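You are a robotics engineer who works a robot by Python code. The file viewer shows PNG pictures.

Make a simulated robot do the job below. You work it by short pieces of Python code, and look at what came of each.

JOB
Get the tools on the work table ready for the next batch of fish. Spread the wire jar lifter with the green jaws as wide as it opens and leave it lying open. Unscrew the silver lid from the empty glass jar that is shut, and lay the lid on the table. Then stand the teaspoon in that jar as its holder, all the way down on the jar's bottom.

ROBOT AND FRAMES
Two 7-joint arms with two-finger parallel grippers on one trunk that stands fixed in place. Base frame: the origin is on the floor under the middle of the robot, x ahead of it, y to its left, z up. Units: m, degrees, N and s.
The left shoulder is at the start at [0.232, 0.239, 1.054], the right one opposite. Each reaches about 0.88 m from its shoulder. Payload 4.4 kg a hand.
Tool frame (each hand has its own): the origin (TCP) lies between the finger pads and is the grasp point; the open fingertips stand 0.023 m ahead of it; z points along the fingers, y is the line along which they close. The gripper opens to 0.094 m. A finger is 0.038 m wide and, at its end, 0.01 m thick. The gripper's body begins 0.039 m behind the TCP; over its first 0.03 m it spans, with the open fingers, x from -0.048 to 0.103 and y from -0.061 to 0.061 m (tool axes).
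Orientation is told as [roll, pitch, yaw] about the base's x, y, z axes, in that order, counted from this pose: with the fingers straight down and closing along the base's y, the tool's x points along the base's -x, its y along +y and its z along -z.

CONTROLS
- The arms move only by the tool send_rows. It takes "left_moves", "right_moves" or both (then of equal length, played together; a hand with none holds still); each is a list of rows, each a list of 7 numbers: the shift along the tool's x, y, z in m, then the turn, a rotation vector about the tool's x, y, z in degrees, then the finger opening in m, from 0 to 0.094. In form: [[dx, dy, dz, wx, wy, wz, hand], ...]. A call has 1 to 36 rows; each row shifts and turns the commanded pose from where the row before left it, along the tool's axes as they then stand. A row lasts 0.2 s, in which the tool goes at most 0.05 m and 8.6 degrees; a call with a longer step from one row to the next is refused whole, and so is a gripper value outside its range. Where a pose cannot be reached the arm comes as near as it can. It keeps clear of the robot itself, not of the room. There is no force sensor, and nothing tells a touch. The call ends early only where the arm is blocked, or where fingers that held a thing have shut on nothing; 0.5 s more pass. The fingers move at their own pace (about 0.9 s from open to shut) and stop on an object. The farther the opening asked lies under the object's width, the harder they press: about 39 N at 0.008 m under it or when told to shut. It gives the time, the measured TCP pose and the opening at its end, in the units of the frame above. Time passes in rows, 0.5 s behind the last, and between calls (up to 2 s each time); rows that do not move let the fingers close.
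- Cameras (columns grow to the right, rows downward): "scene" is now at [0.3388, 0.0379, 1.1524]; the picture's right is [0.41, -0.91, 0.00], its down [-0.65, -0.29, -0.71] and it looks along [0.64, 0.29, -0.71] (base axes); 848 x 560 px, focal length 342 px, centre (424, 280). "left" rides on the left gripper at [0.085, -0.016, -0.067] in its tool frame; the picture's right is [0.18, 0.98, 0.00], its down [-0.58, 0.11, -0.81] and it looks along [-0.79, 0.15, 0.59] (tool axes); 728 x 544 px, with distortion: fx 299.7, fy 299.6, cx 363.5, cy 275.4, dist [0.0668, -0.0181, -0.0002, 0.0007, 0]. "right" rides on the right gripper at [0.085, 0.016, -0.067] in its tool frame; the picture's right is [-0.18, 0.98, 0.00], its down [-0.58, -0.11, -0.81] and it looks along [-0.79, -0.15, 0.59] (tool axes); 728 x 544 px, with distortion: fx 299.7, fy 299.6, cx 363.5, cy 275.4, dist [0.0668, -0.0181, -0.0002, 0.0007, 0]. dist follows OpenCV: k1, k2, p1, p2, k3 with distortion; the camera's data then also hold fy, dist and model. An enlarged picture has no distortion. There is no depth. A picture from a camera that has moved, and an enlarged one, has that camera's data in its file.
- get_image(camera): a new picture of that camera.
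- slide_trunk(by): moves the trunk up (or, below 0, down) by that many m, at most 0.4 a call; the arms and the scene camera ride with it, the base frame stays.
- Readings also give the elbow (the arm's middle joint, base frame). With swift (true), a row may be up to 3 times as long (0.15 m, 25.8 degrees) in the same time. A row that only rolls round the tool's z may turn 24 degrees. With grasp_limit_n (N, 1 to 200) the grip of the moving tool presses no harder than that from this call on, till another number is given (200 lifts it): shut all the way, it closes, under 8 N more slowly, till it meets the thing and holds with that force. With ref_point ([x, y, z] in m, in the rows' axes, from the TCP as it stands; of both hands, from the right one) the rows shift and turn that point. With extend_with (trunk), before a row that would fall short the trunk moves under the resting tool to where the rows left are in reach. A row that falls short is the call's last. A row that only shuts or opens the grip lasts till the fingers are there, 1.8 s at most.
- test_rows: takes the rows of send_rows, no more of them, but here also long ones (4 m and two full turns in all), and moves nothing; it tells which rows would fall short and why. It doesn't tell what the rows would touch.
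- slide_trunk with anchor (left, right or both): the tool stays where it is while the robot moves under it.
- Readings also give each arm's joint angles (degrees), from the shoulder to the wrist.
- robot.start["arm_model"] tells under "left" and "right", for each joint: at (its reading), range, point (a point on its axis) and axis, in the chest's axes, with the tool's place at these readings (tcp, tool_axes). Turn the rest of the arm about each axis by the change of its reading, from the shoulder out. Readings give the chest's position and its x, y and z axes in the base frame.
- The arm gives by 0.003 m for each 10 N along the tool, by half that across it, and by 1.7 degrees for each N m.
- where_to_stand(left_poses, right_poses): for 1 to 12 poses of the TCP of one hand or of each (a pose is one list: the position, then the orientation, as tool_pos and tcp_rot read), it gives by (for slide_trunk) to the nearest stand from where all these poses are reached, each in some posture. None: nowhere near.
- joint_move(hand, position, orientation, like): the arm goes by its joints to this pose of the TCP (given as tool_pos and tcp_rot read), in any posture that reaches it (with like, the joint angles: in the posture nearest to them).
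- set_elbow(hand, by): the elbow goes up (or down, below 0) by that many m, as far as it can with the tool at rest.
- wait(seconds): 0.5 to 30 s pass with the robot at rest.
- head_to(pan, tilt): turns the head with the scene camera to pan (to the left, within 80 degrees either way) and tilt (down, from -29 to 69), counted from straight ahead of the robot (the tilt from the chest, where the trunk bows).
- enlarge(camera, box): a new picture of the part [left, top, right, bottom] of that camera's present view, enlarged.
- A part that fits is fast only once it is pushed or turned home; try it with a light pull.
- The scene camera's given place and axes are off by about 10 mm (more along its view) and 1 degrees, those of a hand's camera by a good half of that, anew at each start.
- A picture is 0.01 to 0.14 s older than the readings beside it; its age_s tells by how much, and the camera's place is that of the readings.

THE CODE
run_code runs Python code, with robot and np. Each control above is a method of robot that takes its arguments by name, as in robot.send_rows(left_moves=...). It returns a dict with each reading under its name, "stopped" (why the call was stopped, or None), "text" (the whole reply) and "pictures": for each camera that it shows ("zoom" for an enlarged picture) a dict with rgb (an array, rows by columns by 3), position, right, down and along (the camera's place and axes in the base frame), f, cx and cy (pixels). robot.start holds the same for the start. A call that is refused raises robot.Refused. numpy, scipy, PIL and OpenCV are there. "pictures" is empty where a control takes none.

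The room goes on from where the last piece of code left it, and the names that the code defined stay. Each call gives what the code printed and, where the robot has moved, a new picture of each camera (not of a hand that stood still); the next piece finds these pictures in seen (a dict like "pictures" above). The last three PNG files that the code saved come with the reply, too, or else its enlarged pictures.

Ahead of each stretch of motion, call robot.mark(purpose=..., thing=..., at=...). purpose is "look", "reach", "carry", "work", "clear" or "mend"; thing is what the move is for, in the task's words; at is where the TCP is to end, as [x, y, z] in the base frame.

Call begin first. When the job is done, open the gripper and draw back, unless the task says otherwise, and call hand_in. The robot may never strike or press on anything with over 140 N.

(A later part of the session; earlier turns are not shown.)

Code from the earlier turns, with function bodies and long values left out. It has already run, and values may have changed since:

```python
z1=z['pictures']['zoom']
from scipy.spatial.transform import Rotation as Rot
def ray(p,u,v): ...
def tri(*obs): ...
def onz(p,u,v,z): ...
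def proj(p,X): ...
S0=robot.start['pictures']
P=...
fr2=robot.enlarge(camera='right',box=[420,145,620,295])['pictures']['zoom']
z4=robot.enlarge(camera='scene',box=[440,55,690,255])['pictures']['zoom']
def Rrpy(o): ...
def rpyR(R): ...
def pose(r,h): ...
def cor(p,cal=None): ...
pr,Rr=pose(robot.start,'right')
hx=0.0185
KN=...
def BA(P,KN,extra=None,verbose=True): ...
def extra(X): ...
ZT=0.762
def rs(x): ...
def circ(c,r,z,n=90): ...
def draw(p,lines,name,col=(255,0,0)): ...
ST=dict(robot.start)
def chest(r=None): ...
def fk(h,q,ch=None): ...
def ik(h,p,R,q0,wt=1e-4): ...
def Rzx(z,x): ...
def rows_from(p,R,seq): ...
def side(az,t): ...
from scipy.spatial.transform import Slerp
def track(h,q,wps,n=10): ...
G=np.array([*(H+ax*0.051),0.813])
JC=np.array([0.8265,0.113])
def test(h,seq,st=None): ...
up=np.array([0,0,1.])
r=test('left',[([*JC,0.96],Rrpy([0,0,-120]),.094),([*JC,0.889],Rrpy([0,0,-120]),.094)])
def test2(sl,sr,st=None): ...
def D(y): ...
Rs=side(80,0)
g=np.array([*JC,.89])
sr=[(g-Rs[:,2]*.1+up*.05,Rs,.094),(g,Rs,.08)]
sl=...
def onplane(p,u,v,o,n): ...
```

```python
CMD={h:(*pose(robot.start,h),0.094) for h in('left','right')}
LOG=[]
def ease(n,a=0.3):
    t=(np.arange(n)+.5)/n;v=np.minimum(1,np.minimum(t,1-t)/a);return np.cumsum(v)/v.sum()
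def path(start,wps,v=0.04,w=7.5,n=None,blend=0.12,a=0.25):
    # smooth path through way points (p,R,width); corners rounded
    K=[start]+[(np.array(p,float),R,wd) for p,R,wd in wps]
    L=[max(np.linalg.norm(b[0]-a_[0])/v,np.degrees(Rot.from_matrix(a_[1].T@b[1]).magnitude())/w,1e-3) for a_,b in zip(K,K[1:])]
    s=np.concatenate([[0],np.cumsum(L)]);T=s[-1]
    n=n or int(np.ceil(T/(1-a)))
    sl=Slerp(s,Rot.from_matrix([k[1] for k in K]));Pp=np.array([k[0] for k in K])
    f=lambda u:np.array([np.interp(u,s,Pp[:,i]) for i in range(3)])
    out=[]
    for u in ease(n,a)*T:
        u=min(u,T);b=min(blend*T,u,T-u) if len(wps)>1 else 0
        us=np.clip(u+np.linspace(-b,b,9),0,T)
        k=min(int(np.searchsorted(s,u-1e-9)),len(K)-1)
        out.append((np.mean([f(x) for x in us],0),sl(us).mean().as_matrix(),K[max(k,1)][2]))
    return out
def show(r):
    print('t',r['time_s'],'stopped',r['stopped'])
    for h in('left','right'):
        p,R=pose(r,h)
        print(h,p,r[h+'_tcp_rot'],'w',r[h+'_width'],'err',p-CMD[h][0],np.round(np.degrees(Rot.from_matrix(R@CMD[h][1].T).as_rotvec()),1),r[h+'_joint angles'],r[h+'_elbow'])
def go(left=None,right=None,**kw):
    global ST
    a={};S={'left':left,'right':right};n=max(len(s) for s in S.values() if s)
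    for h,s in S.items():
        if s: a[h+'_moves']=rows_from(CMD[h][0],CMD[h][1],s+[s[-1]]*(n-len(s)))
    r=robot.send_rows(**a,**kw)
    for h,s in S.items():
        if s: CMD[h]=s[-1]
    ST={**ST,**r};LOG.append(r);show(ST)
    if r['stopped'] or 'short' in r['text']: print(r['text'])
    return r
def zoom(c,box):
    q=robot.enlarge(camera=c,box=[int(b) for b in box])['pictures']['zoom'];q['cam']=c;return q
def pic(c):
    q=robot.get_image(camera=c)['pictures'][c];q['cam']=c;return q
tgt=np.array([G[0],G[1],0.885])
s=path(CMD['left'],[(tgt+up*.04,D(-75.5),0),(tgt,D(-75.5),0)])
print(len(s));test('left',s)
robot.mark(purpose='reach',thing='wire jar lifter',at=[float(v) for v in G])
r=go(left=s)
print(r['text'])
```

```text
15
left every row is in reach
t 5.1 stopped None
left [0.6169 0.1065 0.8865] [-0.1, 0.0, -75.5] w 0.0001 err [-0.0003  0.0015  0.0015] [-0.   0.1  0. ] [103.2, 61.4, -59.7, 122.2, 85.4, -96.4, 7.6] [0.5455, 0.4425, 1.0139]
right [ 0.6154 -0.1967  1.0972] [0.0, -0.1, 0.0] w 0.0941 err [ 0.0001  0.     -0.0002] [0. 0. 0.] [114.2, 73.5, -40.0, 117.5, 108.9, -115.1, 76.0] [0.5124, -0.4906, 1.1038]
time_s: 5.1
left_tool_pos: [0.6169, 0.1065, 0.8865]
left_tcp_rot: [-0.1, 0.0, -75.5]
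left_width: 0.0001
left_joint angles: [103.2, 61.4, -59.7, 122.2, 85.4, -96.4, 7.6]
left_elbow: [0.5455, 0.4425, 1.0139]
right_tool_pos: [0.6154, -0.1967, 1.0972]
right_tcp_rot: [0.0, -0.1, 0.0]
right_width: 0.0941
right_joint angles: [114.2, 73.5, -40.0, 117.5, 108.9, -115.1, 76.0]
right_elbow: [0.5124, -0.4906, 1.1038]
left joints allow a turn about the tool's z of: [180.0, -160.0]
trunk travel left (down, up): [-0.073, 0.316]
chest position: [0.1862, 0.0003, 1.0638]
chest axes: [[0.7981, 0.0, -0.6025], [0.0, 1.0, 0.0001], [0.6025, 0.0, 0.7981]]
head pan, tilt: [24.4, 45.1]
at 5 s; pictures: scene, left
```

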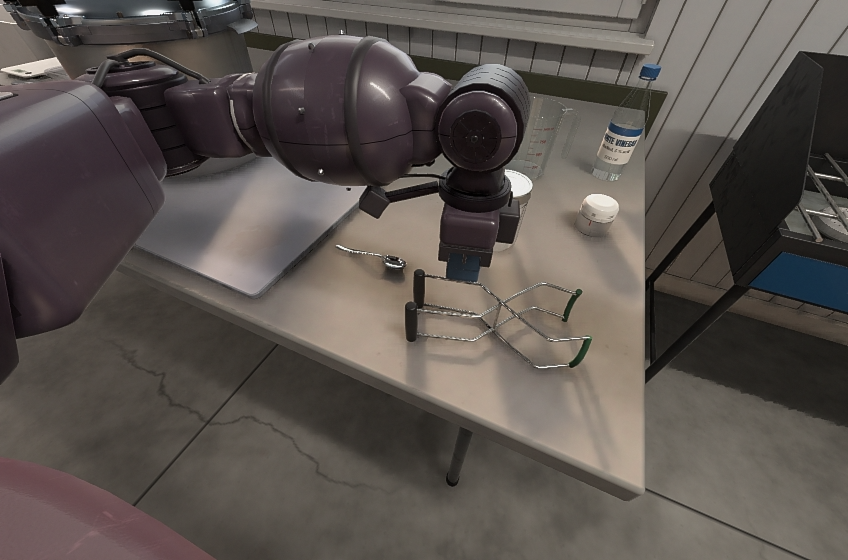

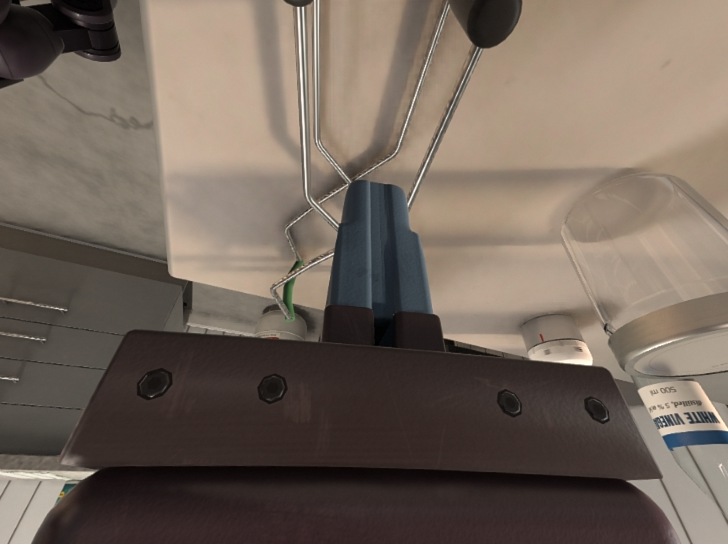

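```python
L1=pic('left');S1=pic('scene');T1=pose(ST,'left')
h1=zoom('scene',[330,50,570,300])
l1a=zoom('left',[230,110,470,330])
l1b=zoom('left',[510,150,728,400])
```

```text
at 5 s; pictures: 031_zoom.png, 032_zoom.png, 033_zoom.png
```

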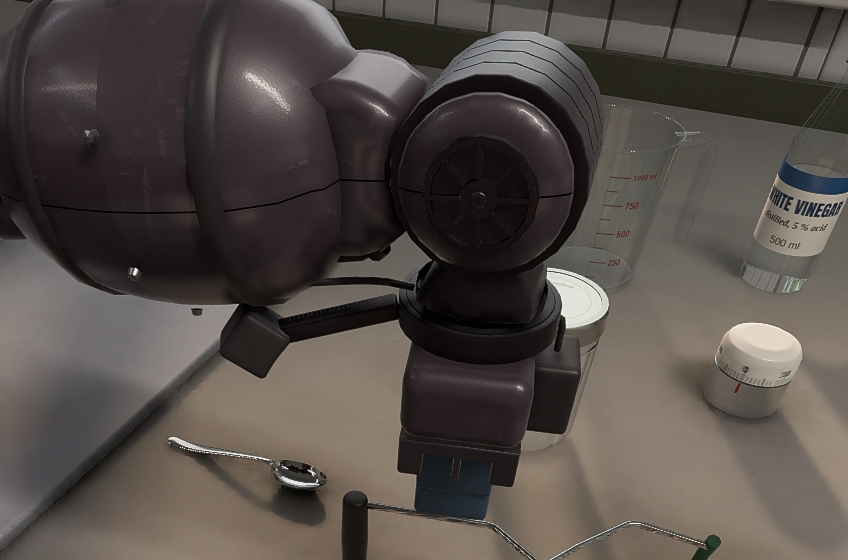

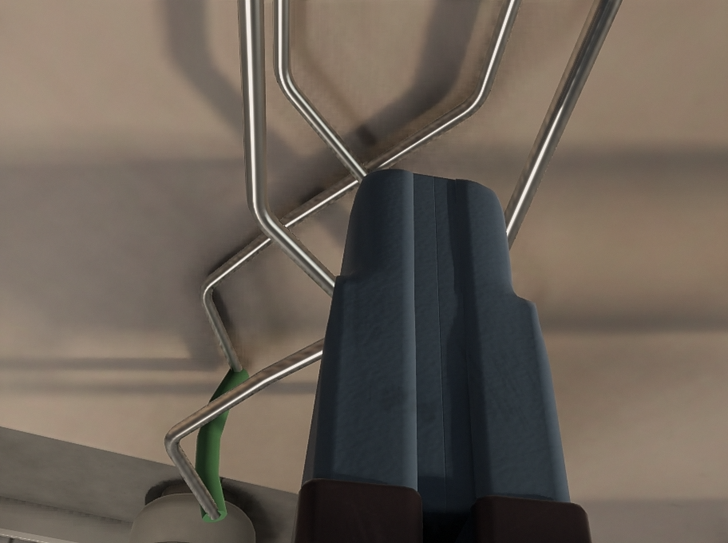

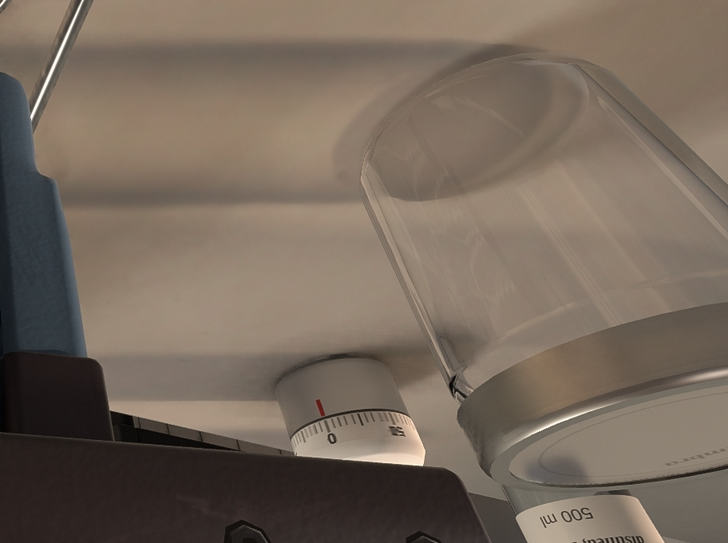

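```python
P['nearH bend top'].append((l1a,259,212));P['nearH bend bot'].append((l1a,283,81));P['farH bend bot'].append((l1a,477,104))
P['near bend bot'].append((l1a,207,285));P['near bend top'].append((l1a,171,439));P['near green top'].append((l1a,214,516));P['hinge bot'].append((l1a,361,177))
P['timer mark']=[(z4,495,470),(l1b,320,408)]
P['table corner']=[(S0['scene'],644,491),(L1,171,276)]
P['far handle top']=[(z1,122,119),(L1,494,16)]
KN+=[(l1a,435,176,T1[0]+T1[1]@[hx,0,.023],.0008)]
KN+=[(h1,451,518,T1[0]+T1[1]@[0,-.008,.023],.001)]
def extra(X):
    return [(X['board corner'][2]-X['board corner2'][2])/.002]
X=BA(P,KN,extra)
tp,tR=T1
def tl(p,uv,y): return tR.T@(onplane(p,*uv,tp+tR@[0,y,0],tR[:,1])-tp)
for n,uv,y in [('cam front',(264,378),-.027),('cam top',(221,355),-.027),('cam in',(290,340),-.005),('cam back',(242,303),-.005),('box',(580,370),-.02),('box2',(567,432),-.02),('body',(402,425),-.05),('body',(522,440),-.05),('rail',(398,470),-.048),('rail',(513,486),-.048),('flange',(399,305),0),('flange',(561,312),0),('wrist c',(478,200),-.06),('wrist r',(590,190),-.04),('bulb bottom',(200,305),-.04)]: print(n,tl(h1,uv,y))
a,B,pts=fk('left',ST['left_joint angles']);print(a,pts)
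c=cor(S1)
wr=pts[5];fa=(pts[4]-wr)/np.linalg.norm(pts[4]-wr)
for uv in [(340,35),(335,185),(380,42),(380,180),(280,50),(285,170),(230,72),(230,158),(425,73),(420,165)]:
    o,d=ray(c,*uv);n=np.cross(d,fa);n/=np.linalg.norm(n);tt=np.linalg.lstsq(np.stack([fa,-d],1),o-wr,rcond=None)[0]
    print(uv,'radius',round(abs((o-wr)@n),3),'along',round(tt[0],3))
```

```text
scene [ 0.0012  0.0042 -0.016 ] [-0.8043  0.6824 -0.8335]
left [-0.0007 -0.0016  0.0065] [-0.0976 -0.321  -0.2527]
right [-0.0002  0.0039 -0.0115] [-0.4093 -0.152  -0.3001]
near handle top [0.5711 0.1539 0.8322] [0.001  0.0007 0.0015] [0.0001, 0.0001]
hinge top [0.6297 0.0536 0.8273] [0.0012 0.0009 0.0016] [0.0003, 0.0003]
hinge bot [0.6264 0.0538 0.7725] [0.0007 0.001  0.0016] [0.0005, 0.0008, 0.0006]
near green top [ 0.6194 -0.0551  0.8294] [0.0007 0.0011 0.0011] [0.0001, 0.0006, 0.0005]
far green top [ 0.6899 -0.035   0.8298] [0.001  0.0009 0.0013] [0.0002, 0.0002, 0.0003]
far bend top [0.6901 0.0114 0.8246] [0.0011 0.0009 0.0013] [0.0002, 0.0002, 0.0001]
far bend bot [0.6902 0.0119 0.7722] [0.0012 0.001  0.0016] [0.0003, 0.0003, 0.0002]
near bend top [ 0.5971 -0.0163  0.8282] [0.0006 0.001  0.001 ] [0.0004, 0.0008, 0.0004]
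near bend bot [ 0.5973 -0.0154  0.7656] [0.0006 0.0011 0.0014] [0.0004, 0.0015, 0.0011]
nearH bend top [0.5972 0.0726 0.8238] [0.0005 0.0008 0.0011] [0.0001, 0.0001, 0.0002]
nearH bend bot [0.5972 0.0725 0.7729] [0.0005 0.0008 0.0014] [0.0001, 0.0005, 0.0006]
farH bend top [0.6455 0.0866 0.8294] [0.0013 0.0009 0.0016] [0.0002, 0.0002]
farH bend bot [0.6454 0.0862 0.7698] [0.0008 0.0009 0.0018] [0.0001, 0.0007, 0.0007]
spoon tip [0.6906 0.2212 0.7725] [0.0022 0.0009 0.0026] [0.001, 0.001]
spoon end [0.6871 0.3595 0.7647] [0.003  0.0014 0.0034] [0.0005, 0.0005]
spoon neck [0.6893 0.2672 0.7748] [0.0024 0.001  0.0027] [0.0004, 0.0004]
lid centre [0.82   0.1094 0.8854] [0.0028 0.0017 0.0022] [0.0002, 0.0002]
lid text [0.846  0.1107 0.8825] [0.0032 0.0018 0.0024] [0.0003, 0.0003]
board corner [0.5333 0.3975 0.7715] [0.0024 0.002  0.0042] [0.0003, 0.0003]
board corner2 [1.1344 0.3911 0.7715] [0.0096 0.0035 0.0045] [0.0018, 0.0018]
weight top [1.3841 0.3449 0.8023] [0.0207 0.0096 0.0085] [0.0015, 0.0015]
timer mark [ 0.9147 -0.0398  0.7922] [0.0035 0.0024 0.0022] [0.0002, 0.0002]
table corner [ 0.5046 -0.145   0.7612] [0.001  0.0016 0.0017] [0.0003, 0.0003]
far handle top [0.6265 0.1685 0.8353] [0.001  0.0005 0.0021] [0.0, 0.0]
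cost 30.22246608662625
cam front [ 0.0909 -0.027  -0.0682]
cam top [ 0.1099 -0.027  -0.0779]
cam in [ 0.084  -0.005  -0.0751]
cam back [ 0.1053 -0.005  -0.0917]
box [-0.0458 -0.02   -0.0871]
box2 [-0.0472 -0.02   -0.0536]
body [ 0.0247 -0.05   -0.07  ]
body [-0.0253 -0.05   -0.0701]
rail [ 0.0254 -0.048  -0.0425]
rail [-0.0259 -0.048  -0.0421]
flange [ 0.0346 -0.     -0.0964]
flange [-0.035  -0.     -0.1015]
wrist c [ 0.0047 -0.06   -0.1715]
wrist r [-0.0308 -0.04   -0.1697]
bulb bottom [ 0.1107 -0.04   -0.1103]
[0.6162 0.1062 0.8858] [[0.2022 0.1711 1.0518]
 [0.2346 0.2371 1.0594]
 [0.3217 0.3065 1.0447]
 [0.5448 0.4439 1.0119]
 [0.5892 0.3382 1.0216]
 [0.6169 0.1063 1.0478]
 [0.6167 0.1062 0.9928]]
(340, 35) radius 0.064 along 0.124
(335, 185) radius 0.062 along 0.141
(380, 42) radius 0.058 along 0.088
(380, 180) radius 0.053 along 0.093
(280, 50) radius 0.056 along 0.188
(285, 170) radius 0.051 along 0.203
(230, 72) radius 0.04 along 0.254
(230, 158) radius 0.042 along 0.276
(425, 73) radius 0.036 along 0.051
(420, 165) radius 0.037 along 0.054
at 5 s; pictures: none, as the robot has not moved
```

```python
G=np.array([0.615,0.1035,0.814])
s=path(CMD['left'],[(G,D(-75),0)],v=0.018)
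robot.mark(purpose='reach',thing='wire jar lifter',at=[float(v) for v in G])
r=go(left=s)
robot.mark(purpose='work',thing='wire jar lifter',at=[float(v) for v in G])
if not r['stopped']:
    r=go(left=[(G,D(-75),w) for w in (0.016,0.022,0.028,0.034,0.040,0.046,0.052)],grasp_limit_n=12)
    zoom('scene',[370,220,630,400])
```

```text
t 6.5 stopped None
left [0.6161 0.1032 0.814 ] [-0.3, 0.0, -75.2] w 0.0001 err [ 0.0011 -0.0003  0.    ] [-0.1  0.3 -0.2] [96.9, 59.1, -63.7, 120.4, 76.6, -91.8, 6.9] [0.5374, 0.4426, 0.9751]
right [ 0.6152 -0.1967  1.0976] [0.0, -0.1, 0.0] w 0.0941 err [-0.0001  0.      0.0002] [0. 0. 0.] [114.2, 73.5, -40.0, 117.5, 109.0, -115.1, 76.0] [0.5124, -0.4906, 1.1038]
t 9.9 stopped None
left [0.6146 0.1042 0.8141] [-0.1, -0.1, -75.1] w 0.0521 err [-0.0004  0.0007  0.0001] [-0.1  0.1 -0.1] [97.7, 59.4, -64.6, 120.6, 76.9, -91.0, 7.2] [0.5381, 0.4405, 0.9754]
right [ 0.6153 -0.1967  1.0974] [0.0, -0.1, 0.0] w 0.0941 err [0. 0. 0.] [0. 0. 0.] [114.2, 73.5, -40.0, 117.5, 109.0, -115.1, 76.0] [0.5124, -0.4906, 1.1038]
at 10 s; pictures: scene, left, 036_zoom.png
```

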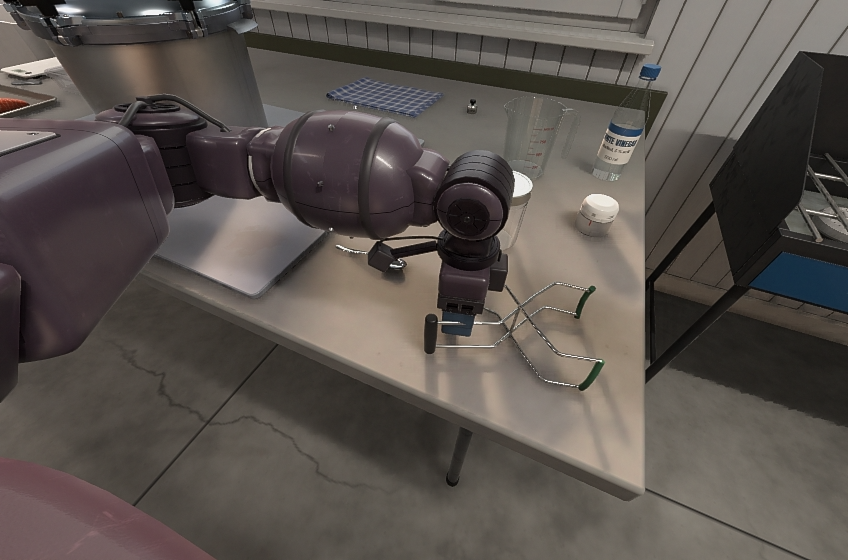

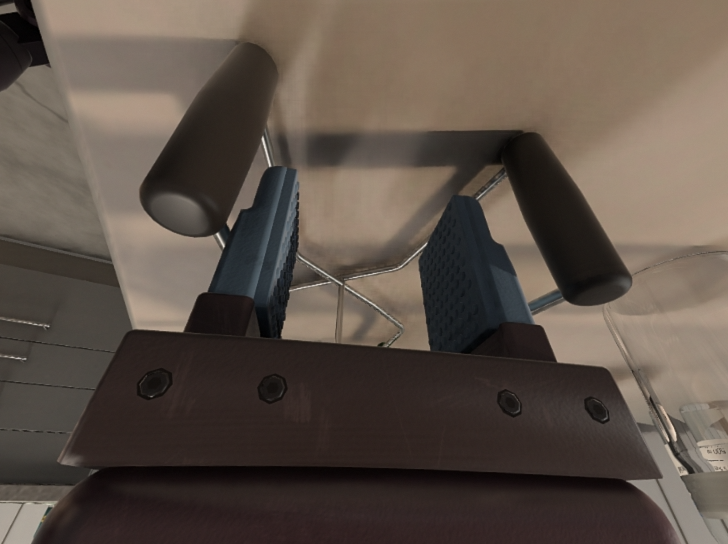

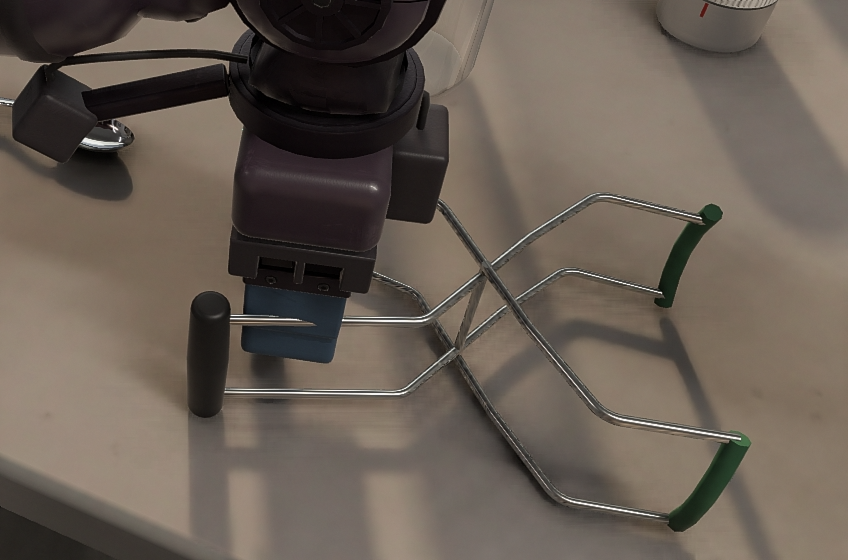

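```python
def lifter(c,hinge,ng,fg,nb,fb,nh=None,fh=None):
    c=cor(c);Hh=onz(c,*hinge,.8273)
    a,b=onz(c,*ng,.8294),onz(c,*fg,.8298);a2,b2=onz(c,*nb,.8282),onz(c,*fb,.8246)
    an=lambda v:np.degrees(np.arctan2(v[1],v[0]))
    print('hinge',Hh,'greens',a,b,'gap',round(np.linalg.norm(a-b),4),'bend gap',round(np.linalg.norm(a2-b2),4),'angle',round(an(b-Hh)-an(a-Hh),1),round(an(b2-Hh)-an(a2-Hh),1),'axis',round((an(b-Hh)+an(a-Hh))/2,1),'r',np.linalg.norm(a-Hh).round(4),np.linalg.norm(b-Hh).round(4))
    if nh: print('near handle',onz(c,*nh,.8322))
    if fh: print('far handle',onz(c,*fh,.8322))
lifter(z1,(428,232),(757,363),(719,191),(617,375),(584,161),(91,244),(122,119))
zz=zoom('scene',[370,220,630,400])
lifter(zz,(485,266),(739,440),(711,211),(607,418),(598,196),(209,303))
```

```text
hinge [0.6294 0.0536 0.8273] greens [ 0.6194 -0.055   0.8294] [ 0.69   -0.0347  0.8298] gap 0.0735 bend gap 0.0968 angle 39.7 79.9 axis -75.4 r 0.1091 0.1072
near handle [0.5712 0.154  0.8322]
far handle [0.6295 0.1698 0.8322]
hinge [0.6342 0.0309 0.8273] greens [ 0.5914 -0.0708  0.8294] [ 0.7043 -0.0501  0.8298] gap 0.1148 bend gap 0.1187 angle 63.7 103.4 axis -81.0 r 0.1103 0.1071
near handle [0.5647 0.1241 0.8322]
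at 10 s; pictures: 038_zoom.png
```

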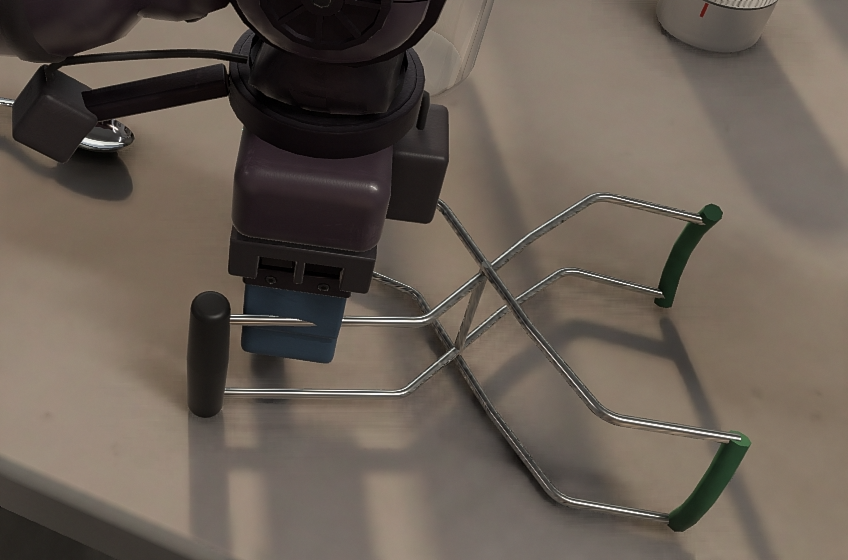

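```python
robot.mark(purpose='work',thing='wire jar lifter',at=[float(v) for v in G])
r=go(left=[(G,D(-75),w) for w in (0.0555,0.059)])
zz=zoom('scene',[370,220,630,400])
```

```text
t 10.7 stopped None
left [0.6146 0.1041 0.8142] [-0.1, -0.1, -75.1] w 0.0573 err [-0.0004  0.0006  0.0002] [-0.1  0.1 -0.1] [97.7, 59.4, -64.6, 120.6, 76.8, -91.0, 7.2] [0.5381, 0.4405, 0.9754]
right [ 0.6153 -0.1967  1.0974] [0.0, -0.1, 0.0] w 0.0941 err [0. 0. 0.] [0. 0. 0.] [114.2, 73.5, -40.0, 117.5, 109.0, -115.1, 76.0] [0.5124, -0.4906, 1.1038]
at 11 s; pictures: scene, left, 040_zoom.png
```

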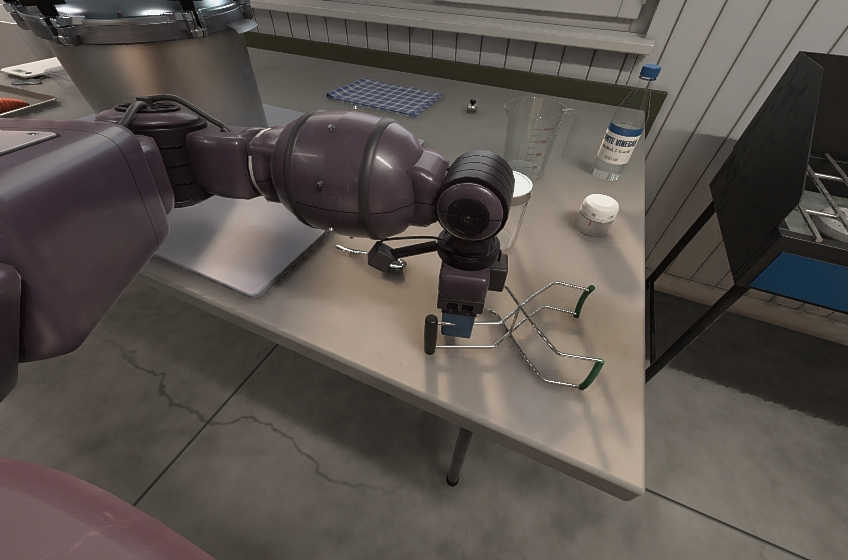

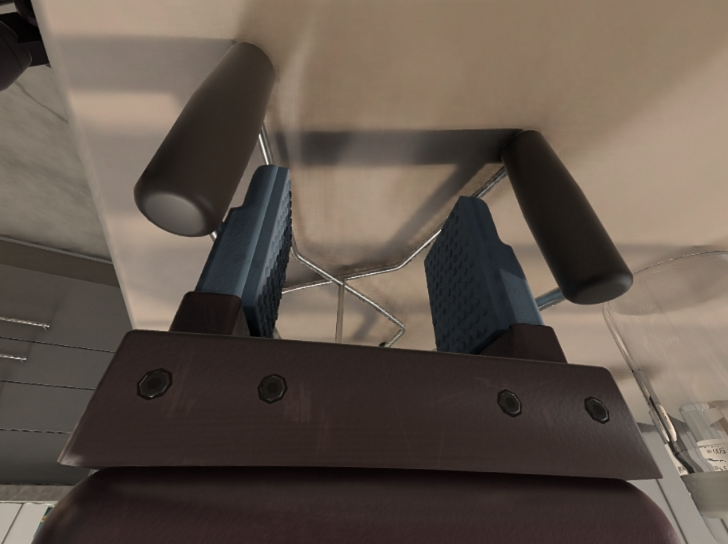

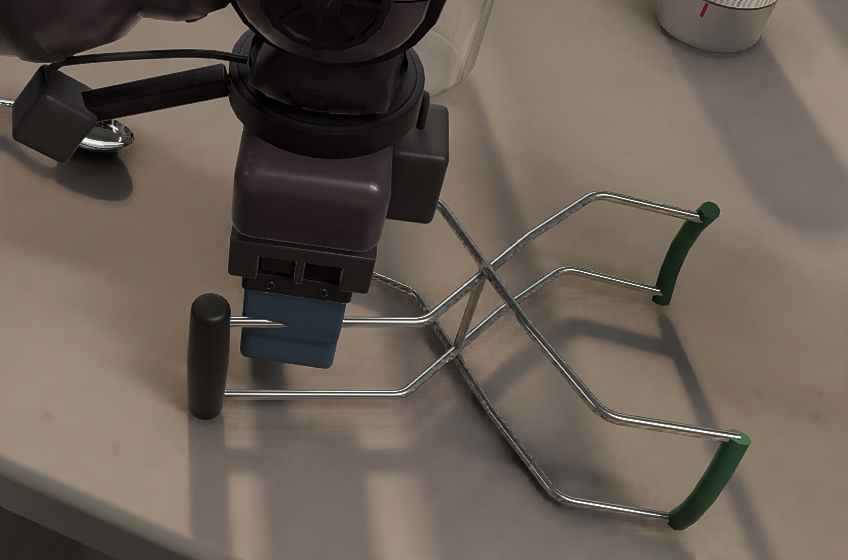

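```python
r=robot.get_image(camera='left');print(r['text']);L2=r['pictures']['left'];L2['cam']='left'
l2a=zoom('left',[400,110,660,370])
l2b=zoom('left',[110,110,370,350])
zz2=zoom('scene',[410,270,550,370])
tp,tR=pose(ST,'left')
lifter(zz,(484,267),(739,438),(708,208),(607,418),(596,195),(209,305))
c=cor(L2)
for n,uv,z in [('near h top',(172,208),.834),('far h top',(600,290),.834),('hinge bot',(341,278),.771),('farH bend bot',(398,268),.769),('nearH bend bot',(297,253),.773),('far wire top',(550,297),.8294),('far wire bot',(490,185),.769),('near wire bot',(265,145),.773)]:
    print(n,tR.T@(onz(c,*uv,z)-tp))
```

```text
taken
hinge [0.6334 0.0311 0.8273] greens [ 0.5922 -0.0707  0.8294] [ 0.7055 -0.0487  0.8298] gap 0.1155 bend gap 0.1191 angle 64.2 103.7 axis -80.0 r 0.1098 0.1076
near handle [0.5637 0.1237 0.8322]
near h top [ 0.0334 -0.0452 -0.0198]
far h top [ 0.0248  0.0539 -0.0199]
hinge bot [-0.0707 -0.0038  0.0433]
farH bend bot [-0.0568  0.0284  0.0452]
nearH bend bot [-0.0496 -0.0301  0.0413]
far wire top [ 0.0132  0.0507 -0.0153]
far wire bot [0.007  0.0509 0.0451]
near wire bot [ 0.0104 -0.0418  0.0413]
at 11 s; pictures: 043_zoom.png, 044_zoom.png, 045_zoom.png
```

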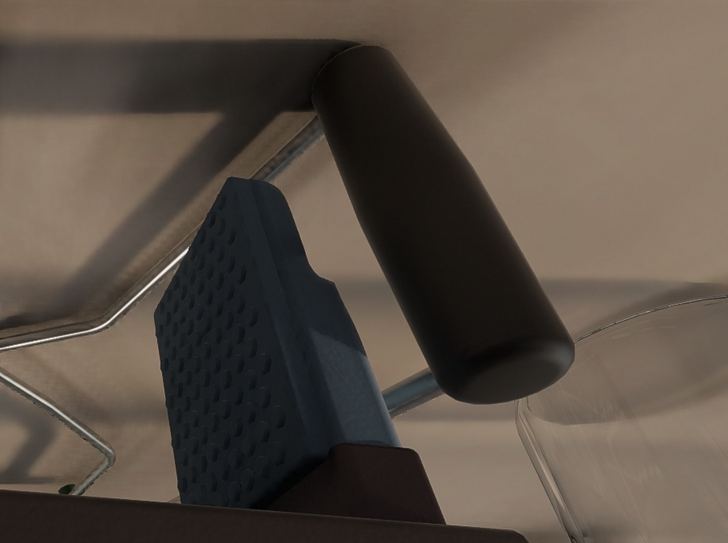

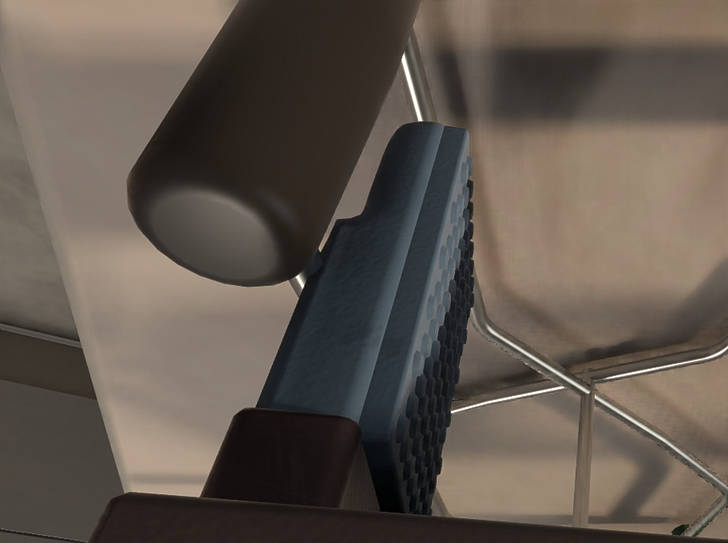

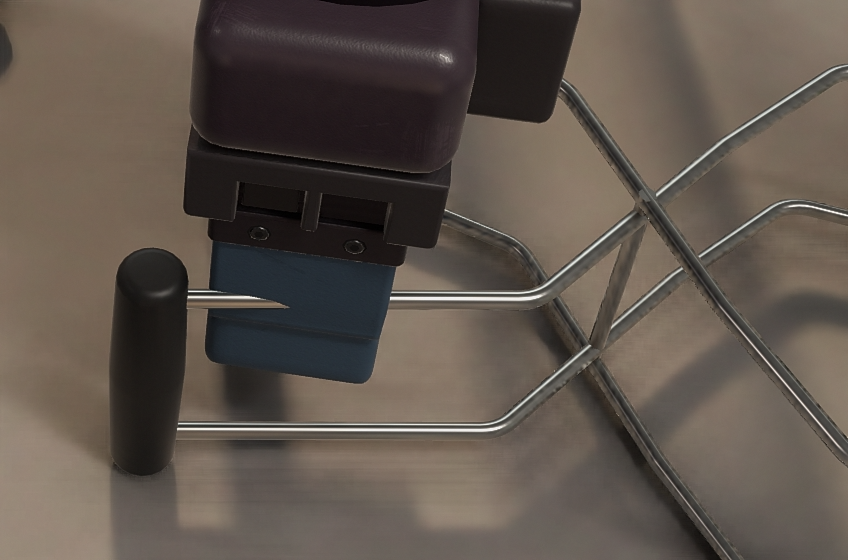

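```python
robot.mark(purpose='work',thing='wire jar lifter',at=[float(v) for v in G])
r=go(left=[(G,D(-75),w) for w in (0.0625,0.066,0.066)],grasp_limit_n=12)
print(r['text'])
zz=zoom('scene',[370,220,630,400])
```

```text
t 11.9 stopped None
left [0.6148 0.1043 0.8142] [-0.1, -0.1, -75.0] w 0.0657 err [-0.0002  0.0008  0.0002] [-0.1  0.1 -0. ] [97.7, 59.4, -64.6, 120.6, 76.8, -91.0, 7.2] [0.5381, 0.4405, 0.9754]
right [ 0.6153 -0.1967  1.0974] [0.0, -0.1, 0.0] w 0.0941 err [0. 0. 0.] [0. 0. 0.] [114.2, 73.5, -40.0, 117.5, 109.0, -115.1, 76.0] [0.5124, -0.4906, 1.1038]
time_s: 11.9
left_tool_pos: [0.6148, 0.1043, 0.8142]
left_tcp_rot: [-0.1, -0.1, -75.0]
left_width: 0.0657
left_joint angles: [97.7, 59.4, -64.6, 120.6, 76.8, -91.0, 7.2]
left_elbow: [0.5381, 0.4405, 0.9754]
right_tool_pos: [0.6153, -0.1967, 1.0974]
right_tcp_rot: [0.0, -0.1, 0.0]
right_width: 0.0941
right_joint angles: [114.2, 73.5, -40.0, 117.5, 109.0, -115.1, 76.0]
right_elbow: [0.5124, -0.4906, 1.1038]
left joints allow a turn about the tool's z of: [180.0, -170.0]
trunk travel left (down, up): [-0.073, 0.316]
chest position: [0.1862, 0.0004, 1.0638]
chest axes: [[0.7981, 0.0, -0.6025], [0.0, 1.0, 0.0], [0.6025, 0.0, 0.7981]]
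head pan, tilt: [24.4, 45.1]
at 12 s; pictures: scene, left, 047_zoom.png
```

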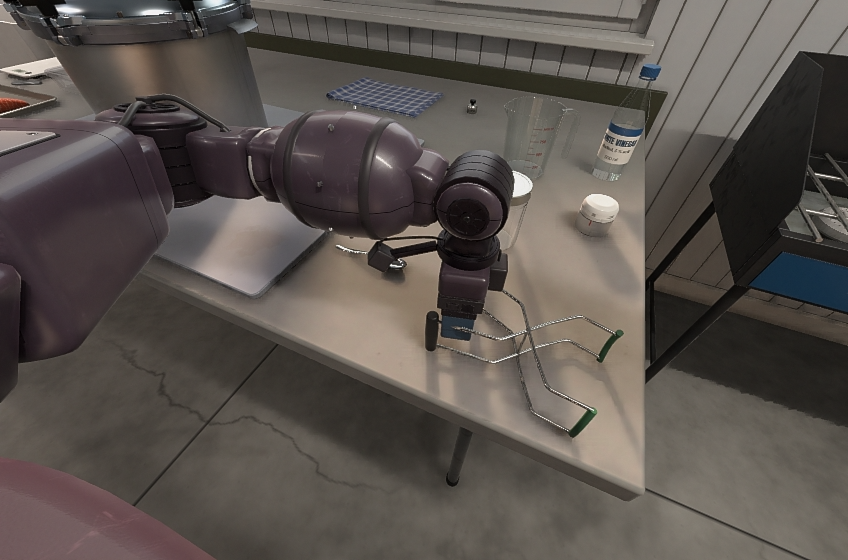

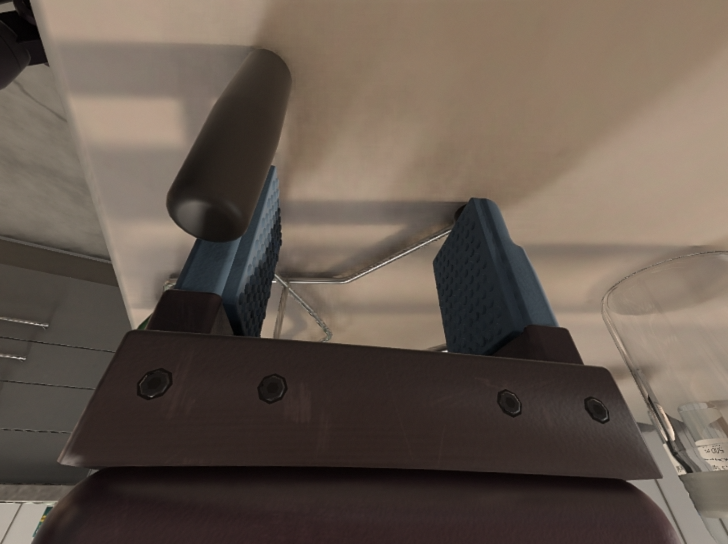

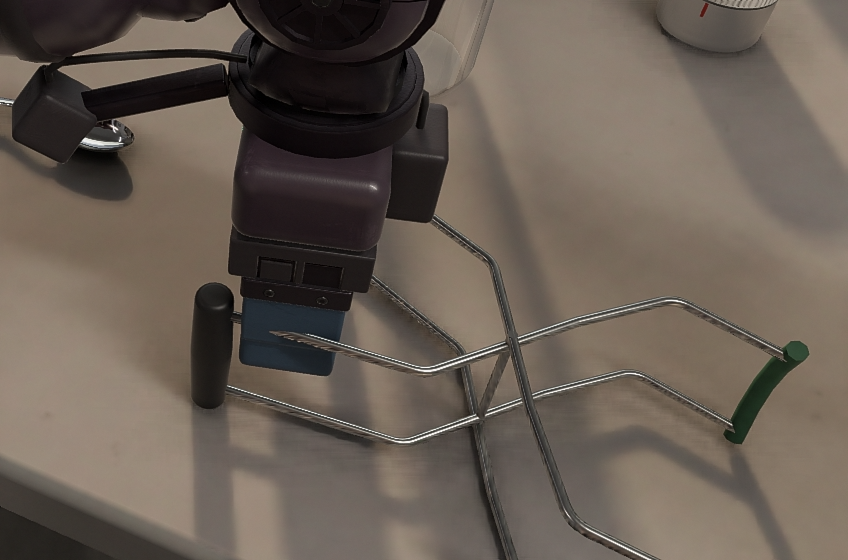

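```python
zz=zoom('scene',[410,270,650,450])
zz2=zoom('scene',[415,290,515,370])
l3=zoom('left',[110,140,370,360])
L3=pic('left')
```

```text
at 12 s; pictures: 049_zoom.png, 050_zoom.png, 051_zoom.png
```

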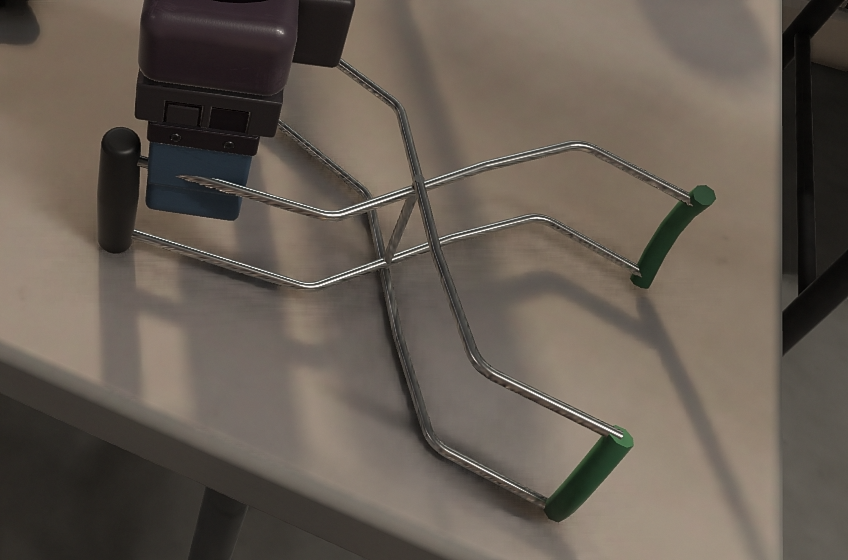

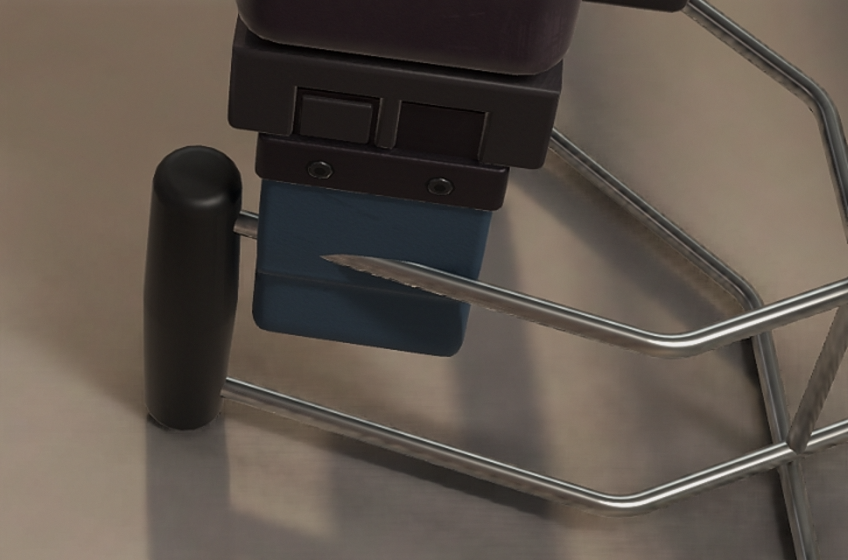

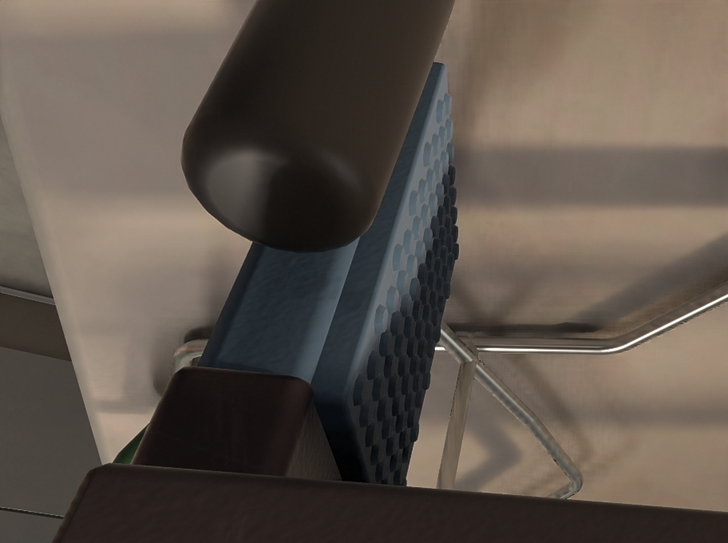

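```python
lifter(zz,(419,187),(621,437),(702,195),(481,368),(581,145),(120,138))
tp,tR=pose(ST,'left');c=cor(zz)
pts={n:onz(c,*uv,z) for n,uv,z in [('hinge',(419,187),.8273),('nh',(120,138),.8335),('nbend',(337,215),.8238),('nwire',(142,162),.8238),('fbend',(401,107),.8294),('fwire',(342,65),.8294),('ng',(621,437),.8294),('nb',(481,368),.8282)]}
d=pts['fwire']-pts['fbend'];d/=np.linalg.norm(d);pts['fh']=pts['fbend']+d*0.085
for n,p in pts.items(): print(n,p,tR.T@(p-tp))
for uv in [(0,345),(200,440),(400,535),(778,100),(778,500)]: print(onz(c,*uv,ZT))
```

```text
hinge [0.6007 0.0121 0.8273] greens [ 0.5292 -0.0683  0.8294] [ 0.6415 -0.087   0.8298] gap 0.1138 bend gap 0.1187 angle 64.0 104.6 axis -99.6 r 0.1076 0.1072
near handle [0.5697 0.1244 0.8322]
hinge [0.6007 0.0121 0.8273] [-0.0854 -0.0375 -0.0129]
nh [0.5687 0.124  0.8335] [ 0.031  -0.0394 -0.0193]
nbend [0.5772 0.0374 0.8238] [-0.0549 -0.0536 -0.0094]
nwire [0.5686 0.1141 0.8238] [ 0.0214 -0.0421 -0.0096]
fbend [0.6358 0.0278 0.8294] [-0.0794  0.0004 -0.0151]
fwire [0.648  0.0559 0.8294] [-0.0554  0.0195 -0.0151]
ng [ 0.5292 -0.0683  0.8294] [-0.1446 -0.1274 -0.0147]
nb [ 0.5348 -0.0233  0.8282] [-0.1025 -0.1103 -0.0136]
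fh [0.6697 0.1057 0.8294] [-0.0129  0.0534 -0.0153]
[0.5032 0.1457 0.762 ]
[0.5008 0.0583 0.762 ]
[ 0.4987 -0.0193  0.762 ]
[ 0.7846 -0.1429  0.762 ]
[ 0.5703 -0.144   0.762 ]
at 12 s; pictures: none, as the robot has not moved
```

```python
mid=(pts['nh']+pts['fh'])/2;dd=pts['fh']-pts['nh'];yw=np.degrees(np.arctan2(dd[1],dd[0]))-90
G2=np.array([mid[0],mid[1],0.812])+D(yw)[:,0]*0.003;print(G2,yw)
robot.mark(purpose='mend',thing='wire jar lifter',at=[float(v) for v in G2])
s=[(G,D(-75),0.046)]+path((G,D(-75),.046),[(G2,D(yw),.046)],n=5)
s+=[(G2,D(yw),w) for w in (0.056,0.060,0.064)]
r=go(left=s,grasp_limit_n=10)
zz=zoom('scene',[410,270,650,450])
```

```text
[0.6197 0.1178 0.812 ] -100.2898526750868
t 15.9 stopped None
left [0.6198 0.1169 0.8109] [-0.2, -0.1, -100.4] w 0.0641 err [ 0.0001 -0.0009 -0.0011] [-0.1  0.2 -0.1] [97.9, 61.7, -65.6, 120.4, 77.4, -89.3, -20.0] [0.5317, 0.4546, 0.9858]
right [ 0.6154 -0.1967  1.0973] [0.0, -0.1, 0.0] w 0.0941 err [ 0.0001  0.     -0.0001] [0. 0. 0.] [114.2, 73.5, -40.0, 117.5, 109.0, -115.1, 76.0] [0.5124, -0.4906, 1.1038]
at 16 s; pictures: scene, left, 054_zoom.png
```

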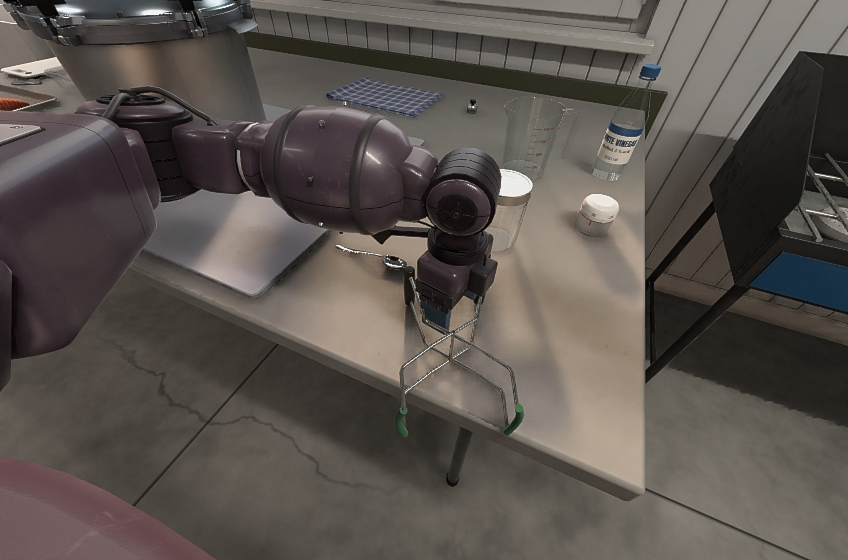

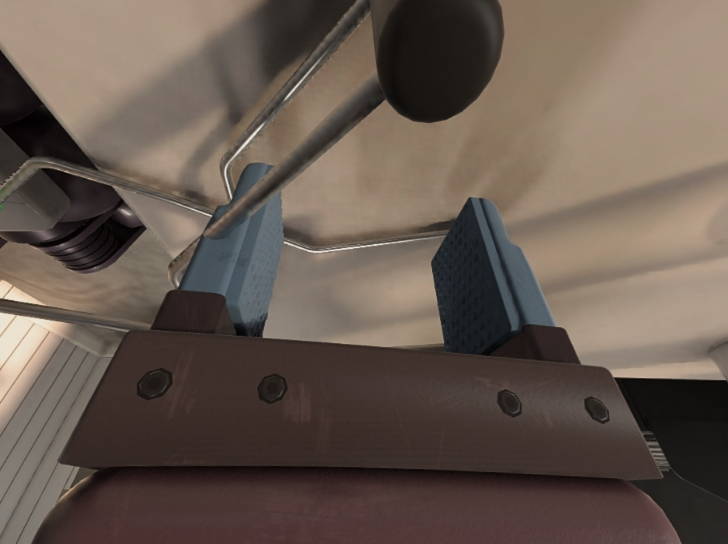

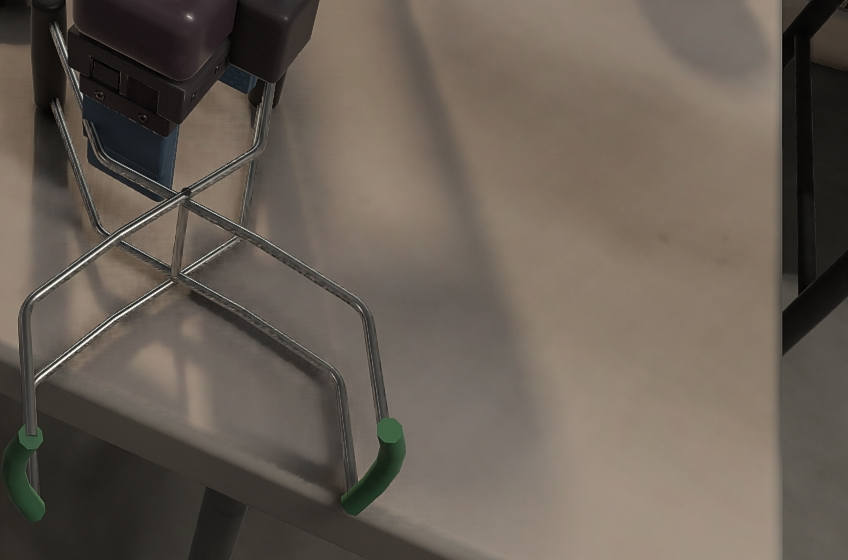

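```python
zz=zoom('scene',[350,250,570,450])
zz2=zoom('scene',[395,275,495,365])
l4=zoom('left',[130,130,350,340])
L4=pic('left')
```

```text
at 16 s; pictures: 056_zoom.png, 057_zoom.png, 058_zoom.png
```

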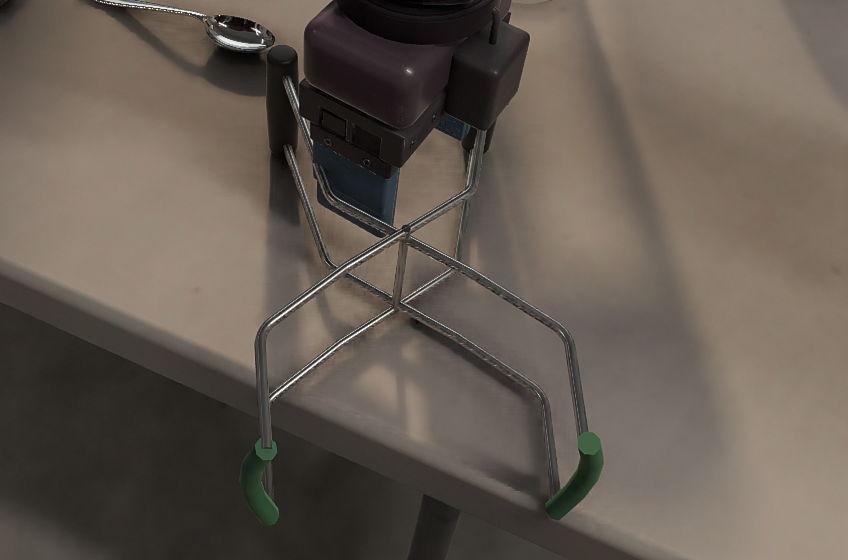

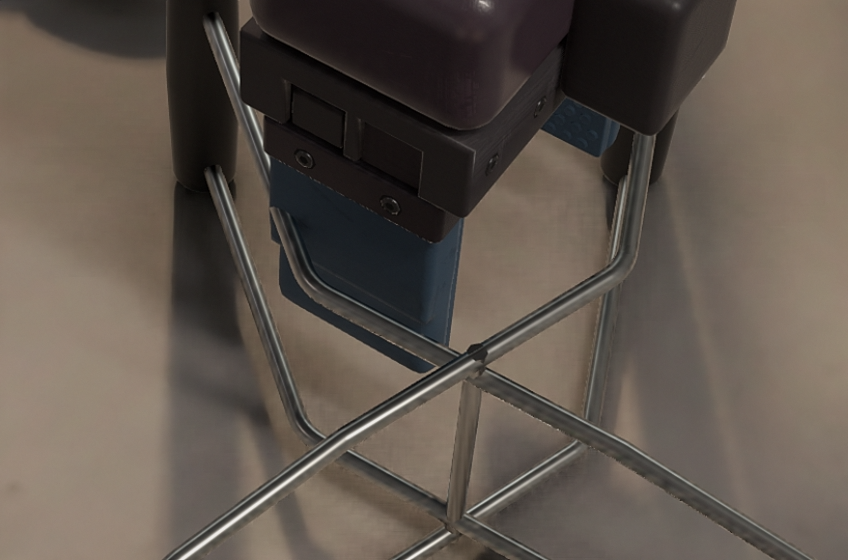

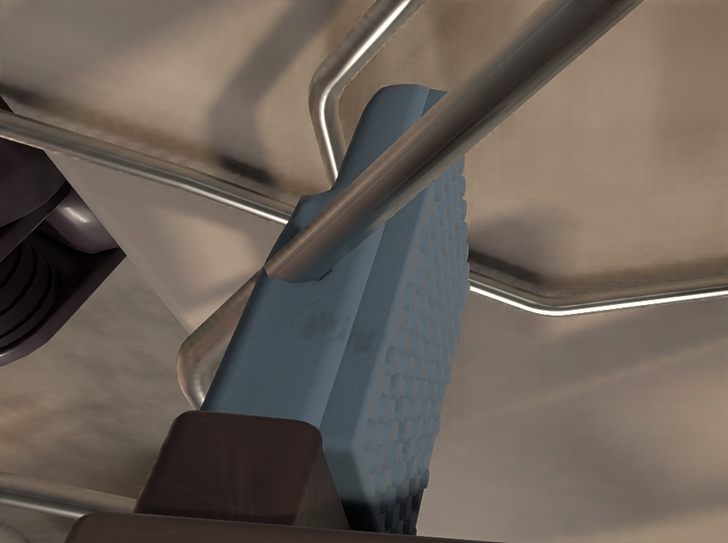

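```python
lifter(zz,(405,232),(266,450),(589,443),(263,327),(566,331),(282,53))
tp,tR=pose(ST,'left');c=cor(zz)
pts={n:onz(c,*uv,z) for n,uv,z in [('hinge',(405,232),.8283),('hinge bot',(397,306),.771),('nh',(282,53),.8335),('nbend',(332,202),.8238),('nbend bot',(329,264),.773),('fbend',(471,191),.8294),('fbend bot',(458,270),.769),('fwire',(481,132),.8294),('ng',(266,450),.8294),('nb',(263,327),.8282),('fg',(589,443),.8298),('fb',(566,331),.8246),('fb bot',(543,394),.7722),('spoon tip',(274,40),.7725)]}
d=pts['fwire']-pts['fbend'];d/=np.linalg.norm(d);pts['fh']=pts['fbend']+d*0.085
for n,p in pts.items(): print(n,p,tR.T@(p-tp))
c=cor(L4)
for n,uv,z in [('near h top',(440,62),.834),('nbend bot',(224,163),.773),('fbend bot',(317,249),.769),('nb bot',(35,161),.767),('nbend top',(172,272),.8238)]:
    p=onz(c,*uv,z);print(n,p,tR.T@(p-tp))
print(tri((cor(zz),329,264),(c,224,163)),tri((cor(zz),458,270),(c,317,249)),tri((cor(zz),282,53),(c,440,62)),tri((cor(zz),332,202),(c,172,272)))
```

```text
hinge [0.5585 0.0923 0.8273] greens [0.4493 0.1026 0.8294] [ 0.4998 -0.0002  0.8298] gap 0.1146 bend gap 0.119 angle -297.0 -254.5 axis 26.1 r 0.1097 0.1096
near handle [0.629  0.1849 0.8322]
hinge [0.5578 0.0921 0.8283] [-0.0356 -0.0566 -0.0171]
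hinge bot [0.5572 0.091  0.771 ] [-0.0367 -0.0568  0.0402]
nh [0.6278 0.1843 0.8335] [ 0.0677 -0.0044 -0.0227]
nbend [0.5621 0.1277 0.8238] [ 0.0001 -0.0588 -0.0127]
nbend bot [0.5634 0.1284 0.773 ] [ 0.0012 -0.0574  0.0381]
fbend [0.5896 0.0736 0.8294] [-0.048  -0.022  -0.0183]
fbend bot [0.5892 0.0719 0.769 ] [-0.0497 -0.0218  0.0421]
fwire [0.6243 0.0803 0.8294] [-0.0352  0.0109 -0.0185]
ng [0.4493 0.1026 0.8294] [-0.0448 -0.1652 -0.0178]
nb [0.4925 0.1259 0.8282] [-0.0141 -0.1269 -0.0168]
fg [ 0.4998 -0.0002  0.8298] [-0.1369 -0.0969 -0.0183]
fb [0.5433 0.0183 0.8246] [-0.1108 -0.0574 -0.0133]
fb bot [0.543  0.0177 0.7722] [-0.1114 -0.0574  0.0391]
spoon tip [0.6918 0.222  0.7725] [0.1164 0.0519 0.038 ]
fh [0.6731 0.0897 0.8294] [-0.0171  0.0572 -0.0187]
near h top [0.6272 0.1844 0.834 ] [ 0.0677 -0.005  -0.0232]
nbend bot [0.5651 0.1301 0.773 ] [ 0.0032 -0.0561  0.0381]
fbend bot [0.593  0.0769 0.769 ] [-0.0441 -0.019   0.042 ]
nb bot [0.4888 0.1247 0.767 ] [-0.0159 -0.1301  0.0444]
nbend top [0.5643 0.1293 0.8238] [ 0.0022 -0.0568 -0.0127]
(array([0.5643, 0.1289, 0.7714]), [0.0001, 0.0001]) (array([0.592 , 0.0723, 0.7649]), [0.0, 0.0]) (array([0.6273, 0.1843, 0.8338]), [0.0002, 0.0002]) (array([0.563 , 0.1279, 0.8226]), [0.0002, 0.0002])
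at 16 s; pictures: none, as the robot has not moved
```

```python
robot.mark(purpose='mend',thing='wire jar lifter',at=[float(v) for v in G2])
r=go(left=[(G2,D(yw),0.044)])
zz=zoom('scene',[350,250,570,450])
```

```text
t 17.7 stopped None
left [0.6198 0.1168 0.8109] [-0.2, -0.1, -100.4] w 0.0459 err [ 0.0001 -0.001  -0.0011] [-0.1  0.2 -0.1] [97.9, 61.7, -65.7, 120.4, 77.4, -89.3, -19.9] [0.5317, 0.4546, 0.9858]
right [ 0.6153 -0.1967  1.0974] [0.0, -0.1, 0.0] w 0.0941 err [0. 0. 0.] [0. 0. 0.] [114.2, 73.5, -40.0, 117.5, 109.0, -115.1, 76.0] [0.5124, -0.4906, 1.1038]
at 18 s; pictures: scene, left, 061_zoom.png
```

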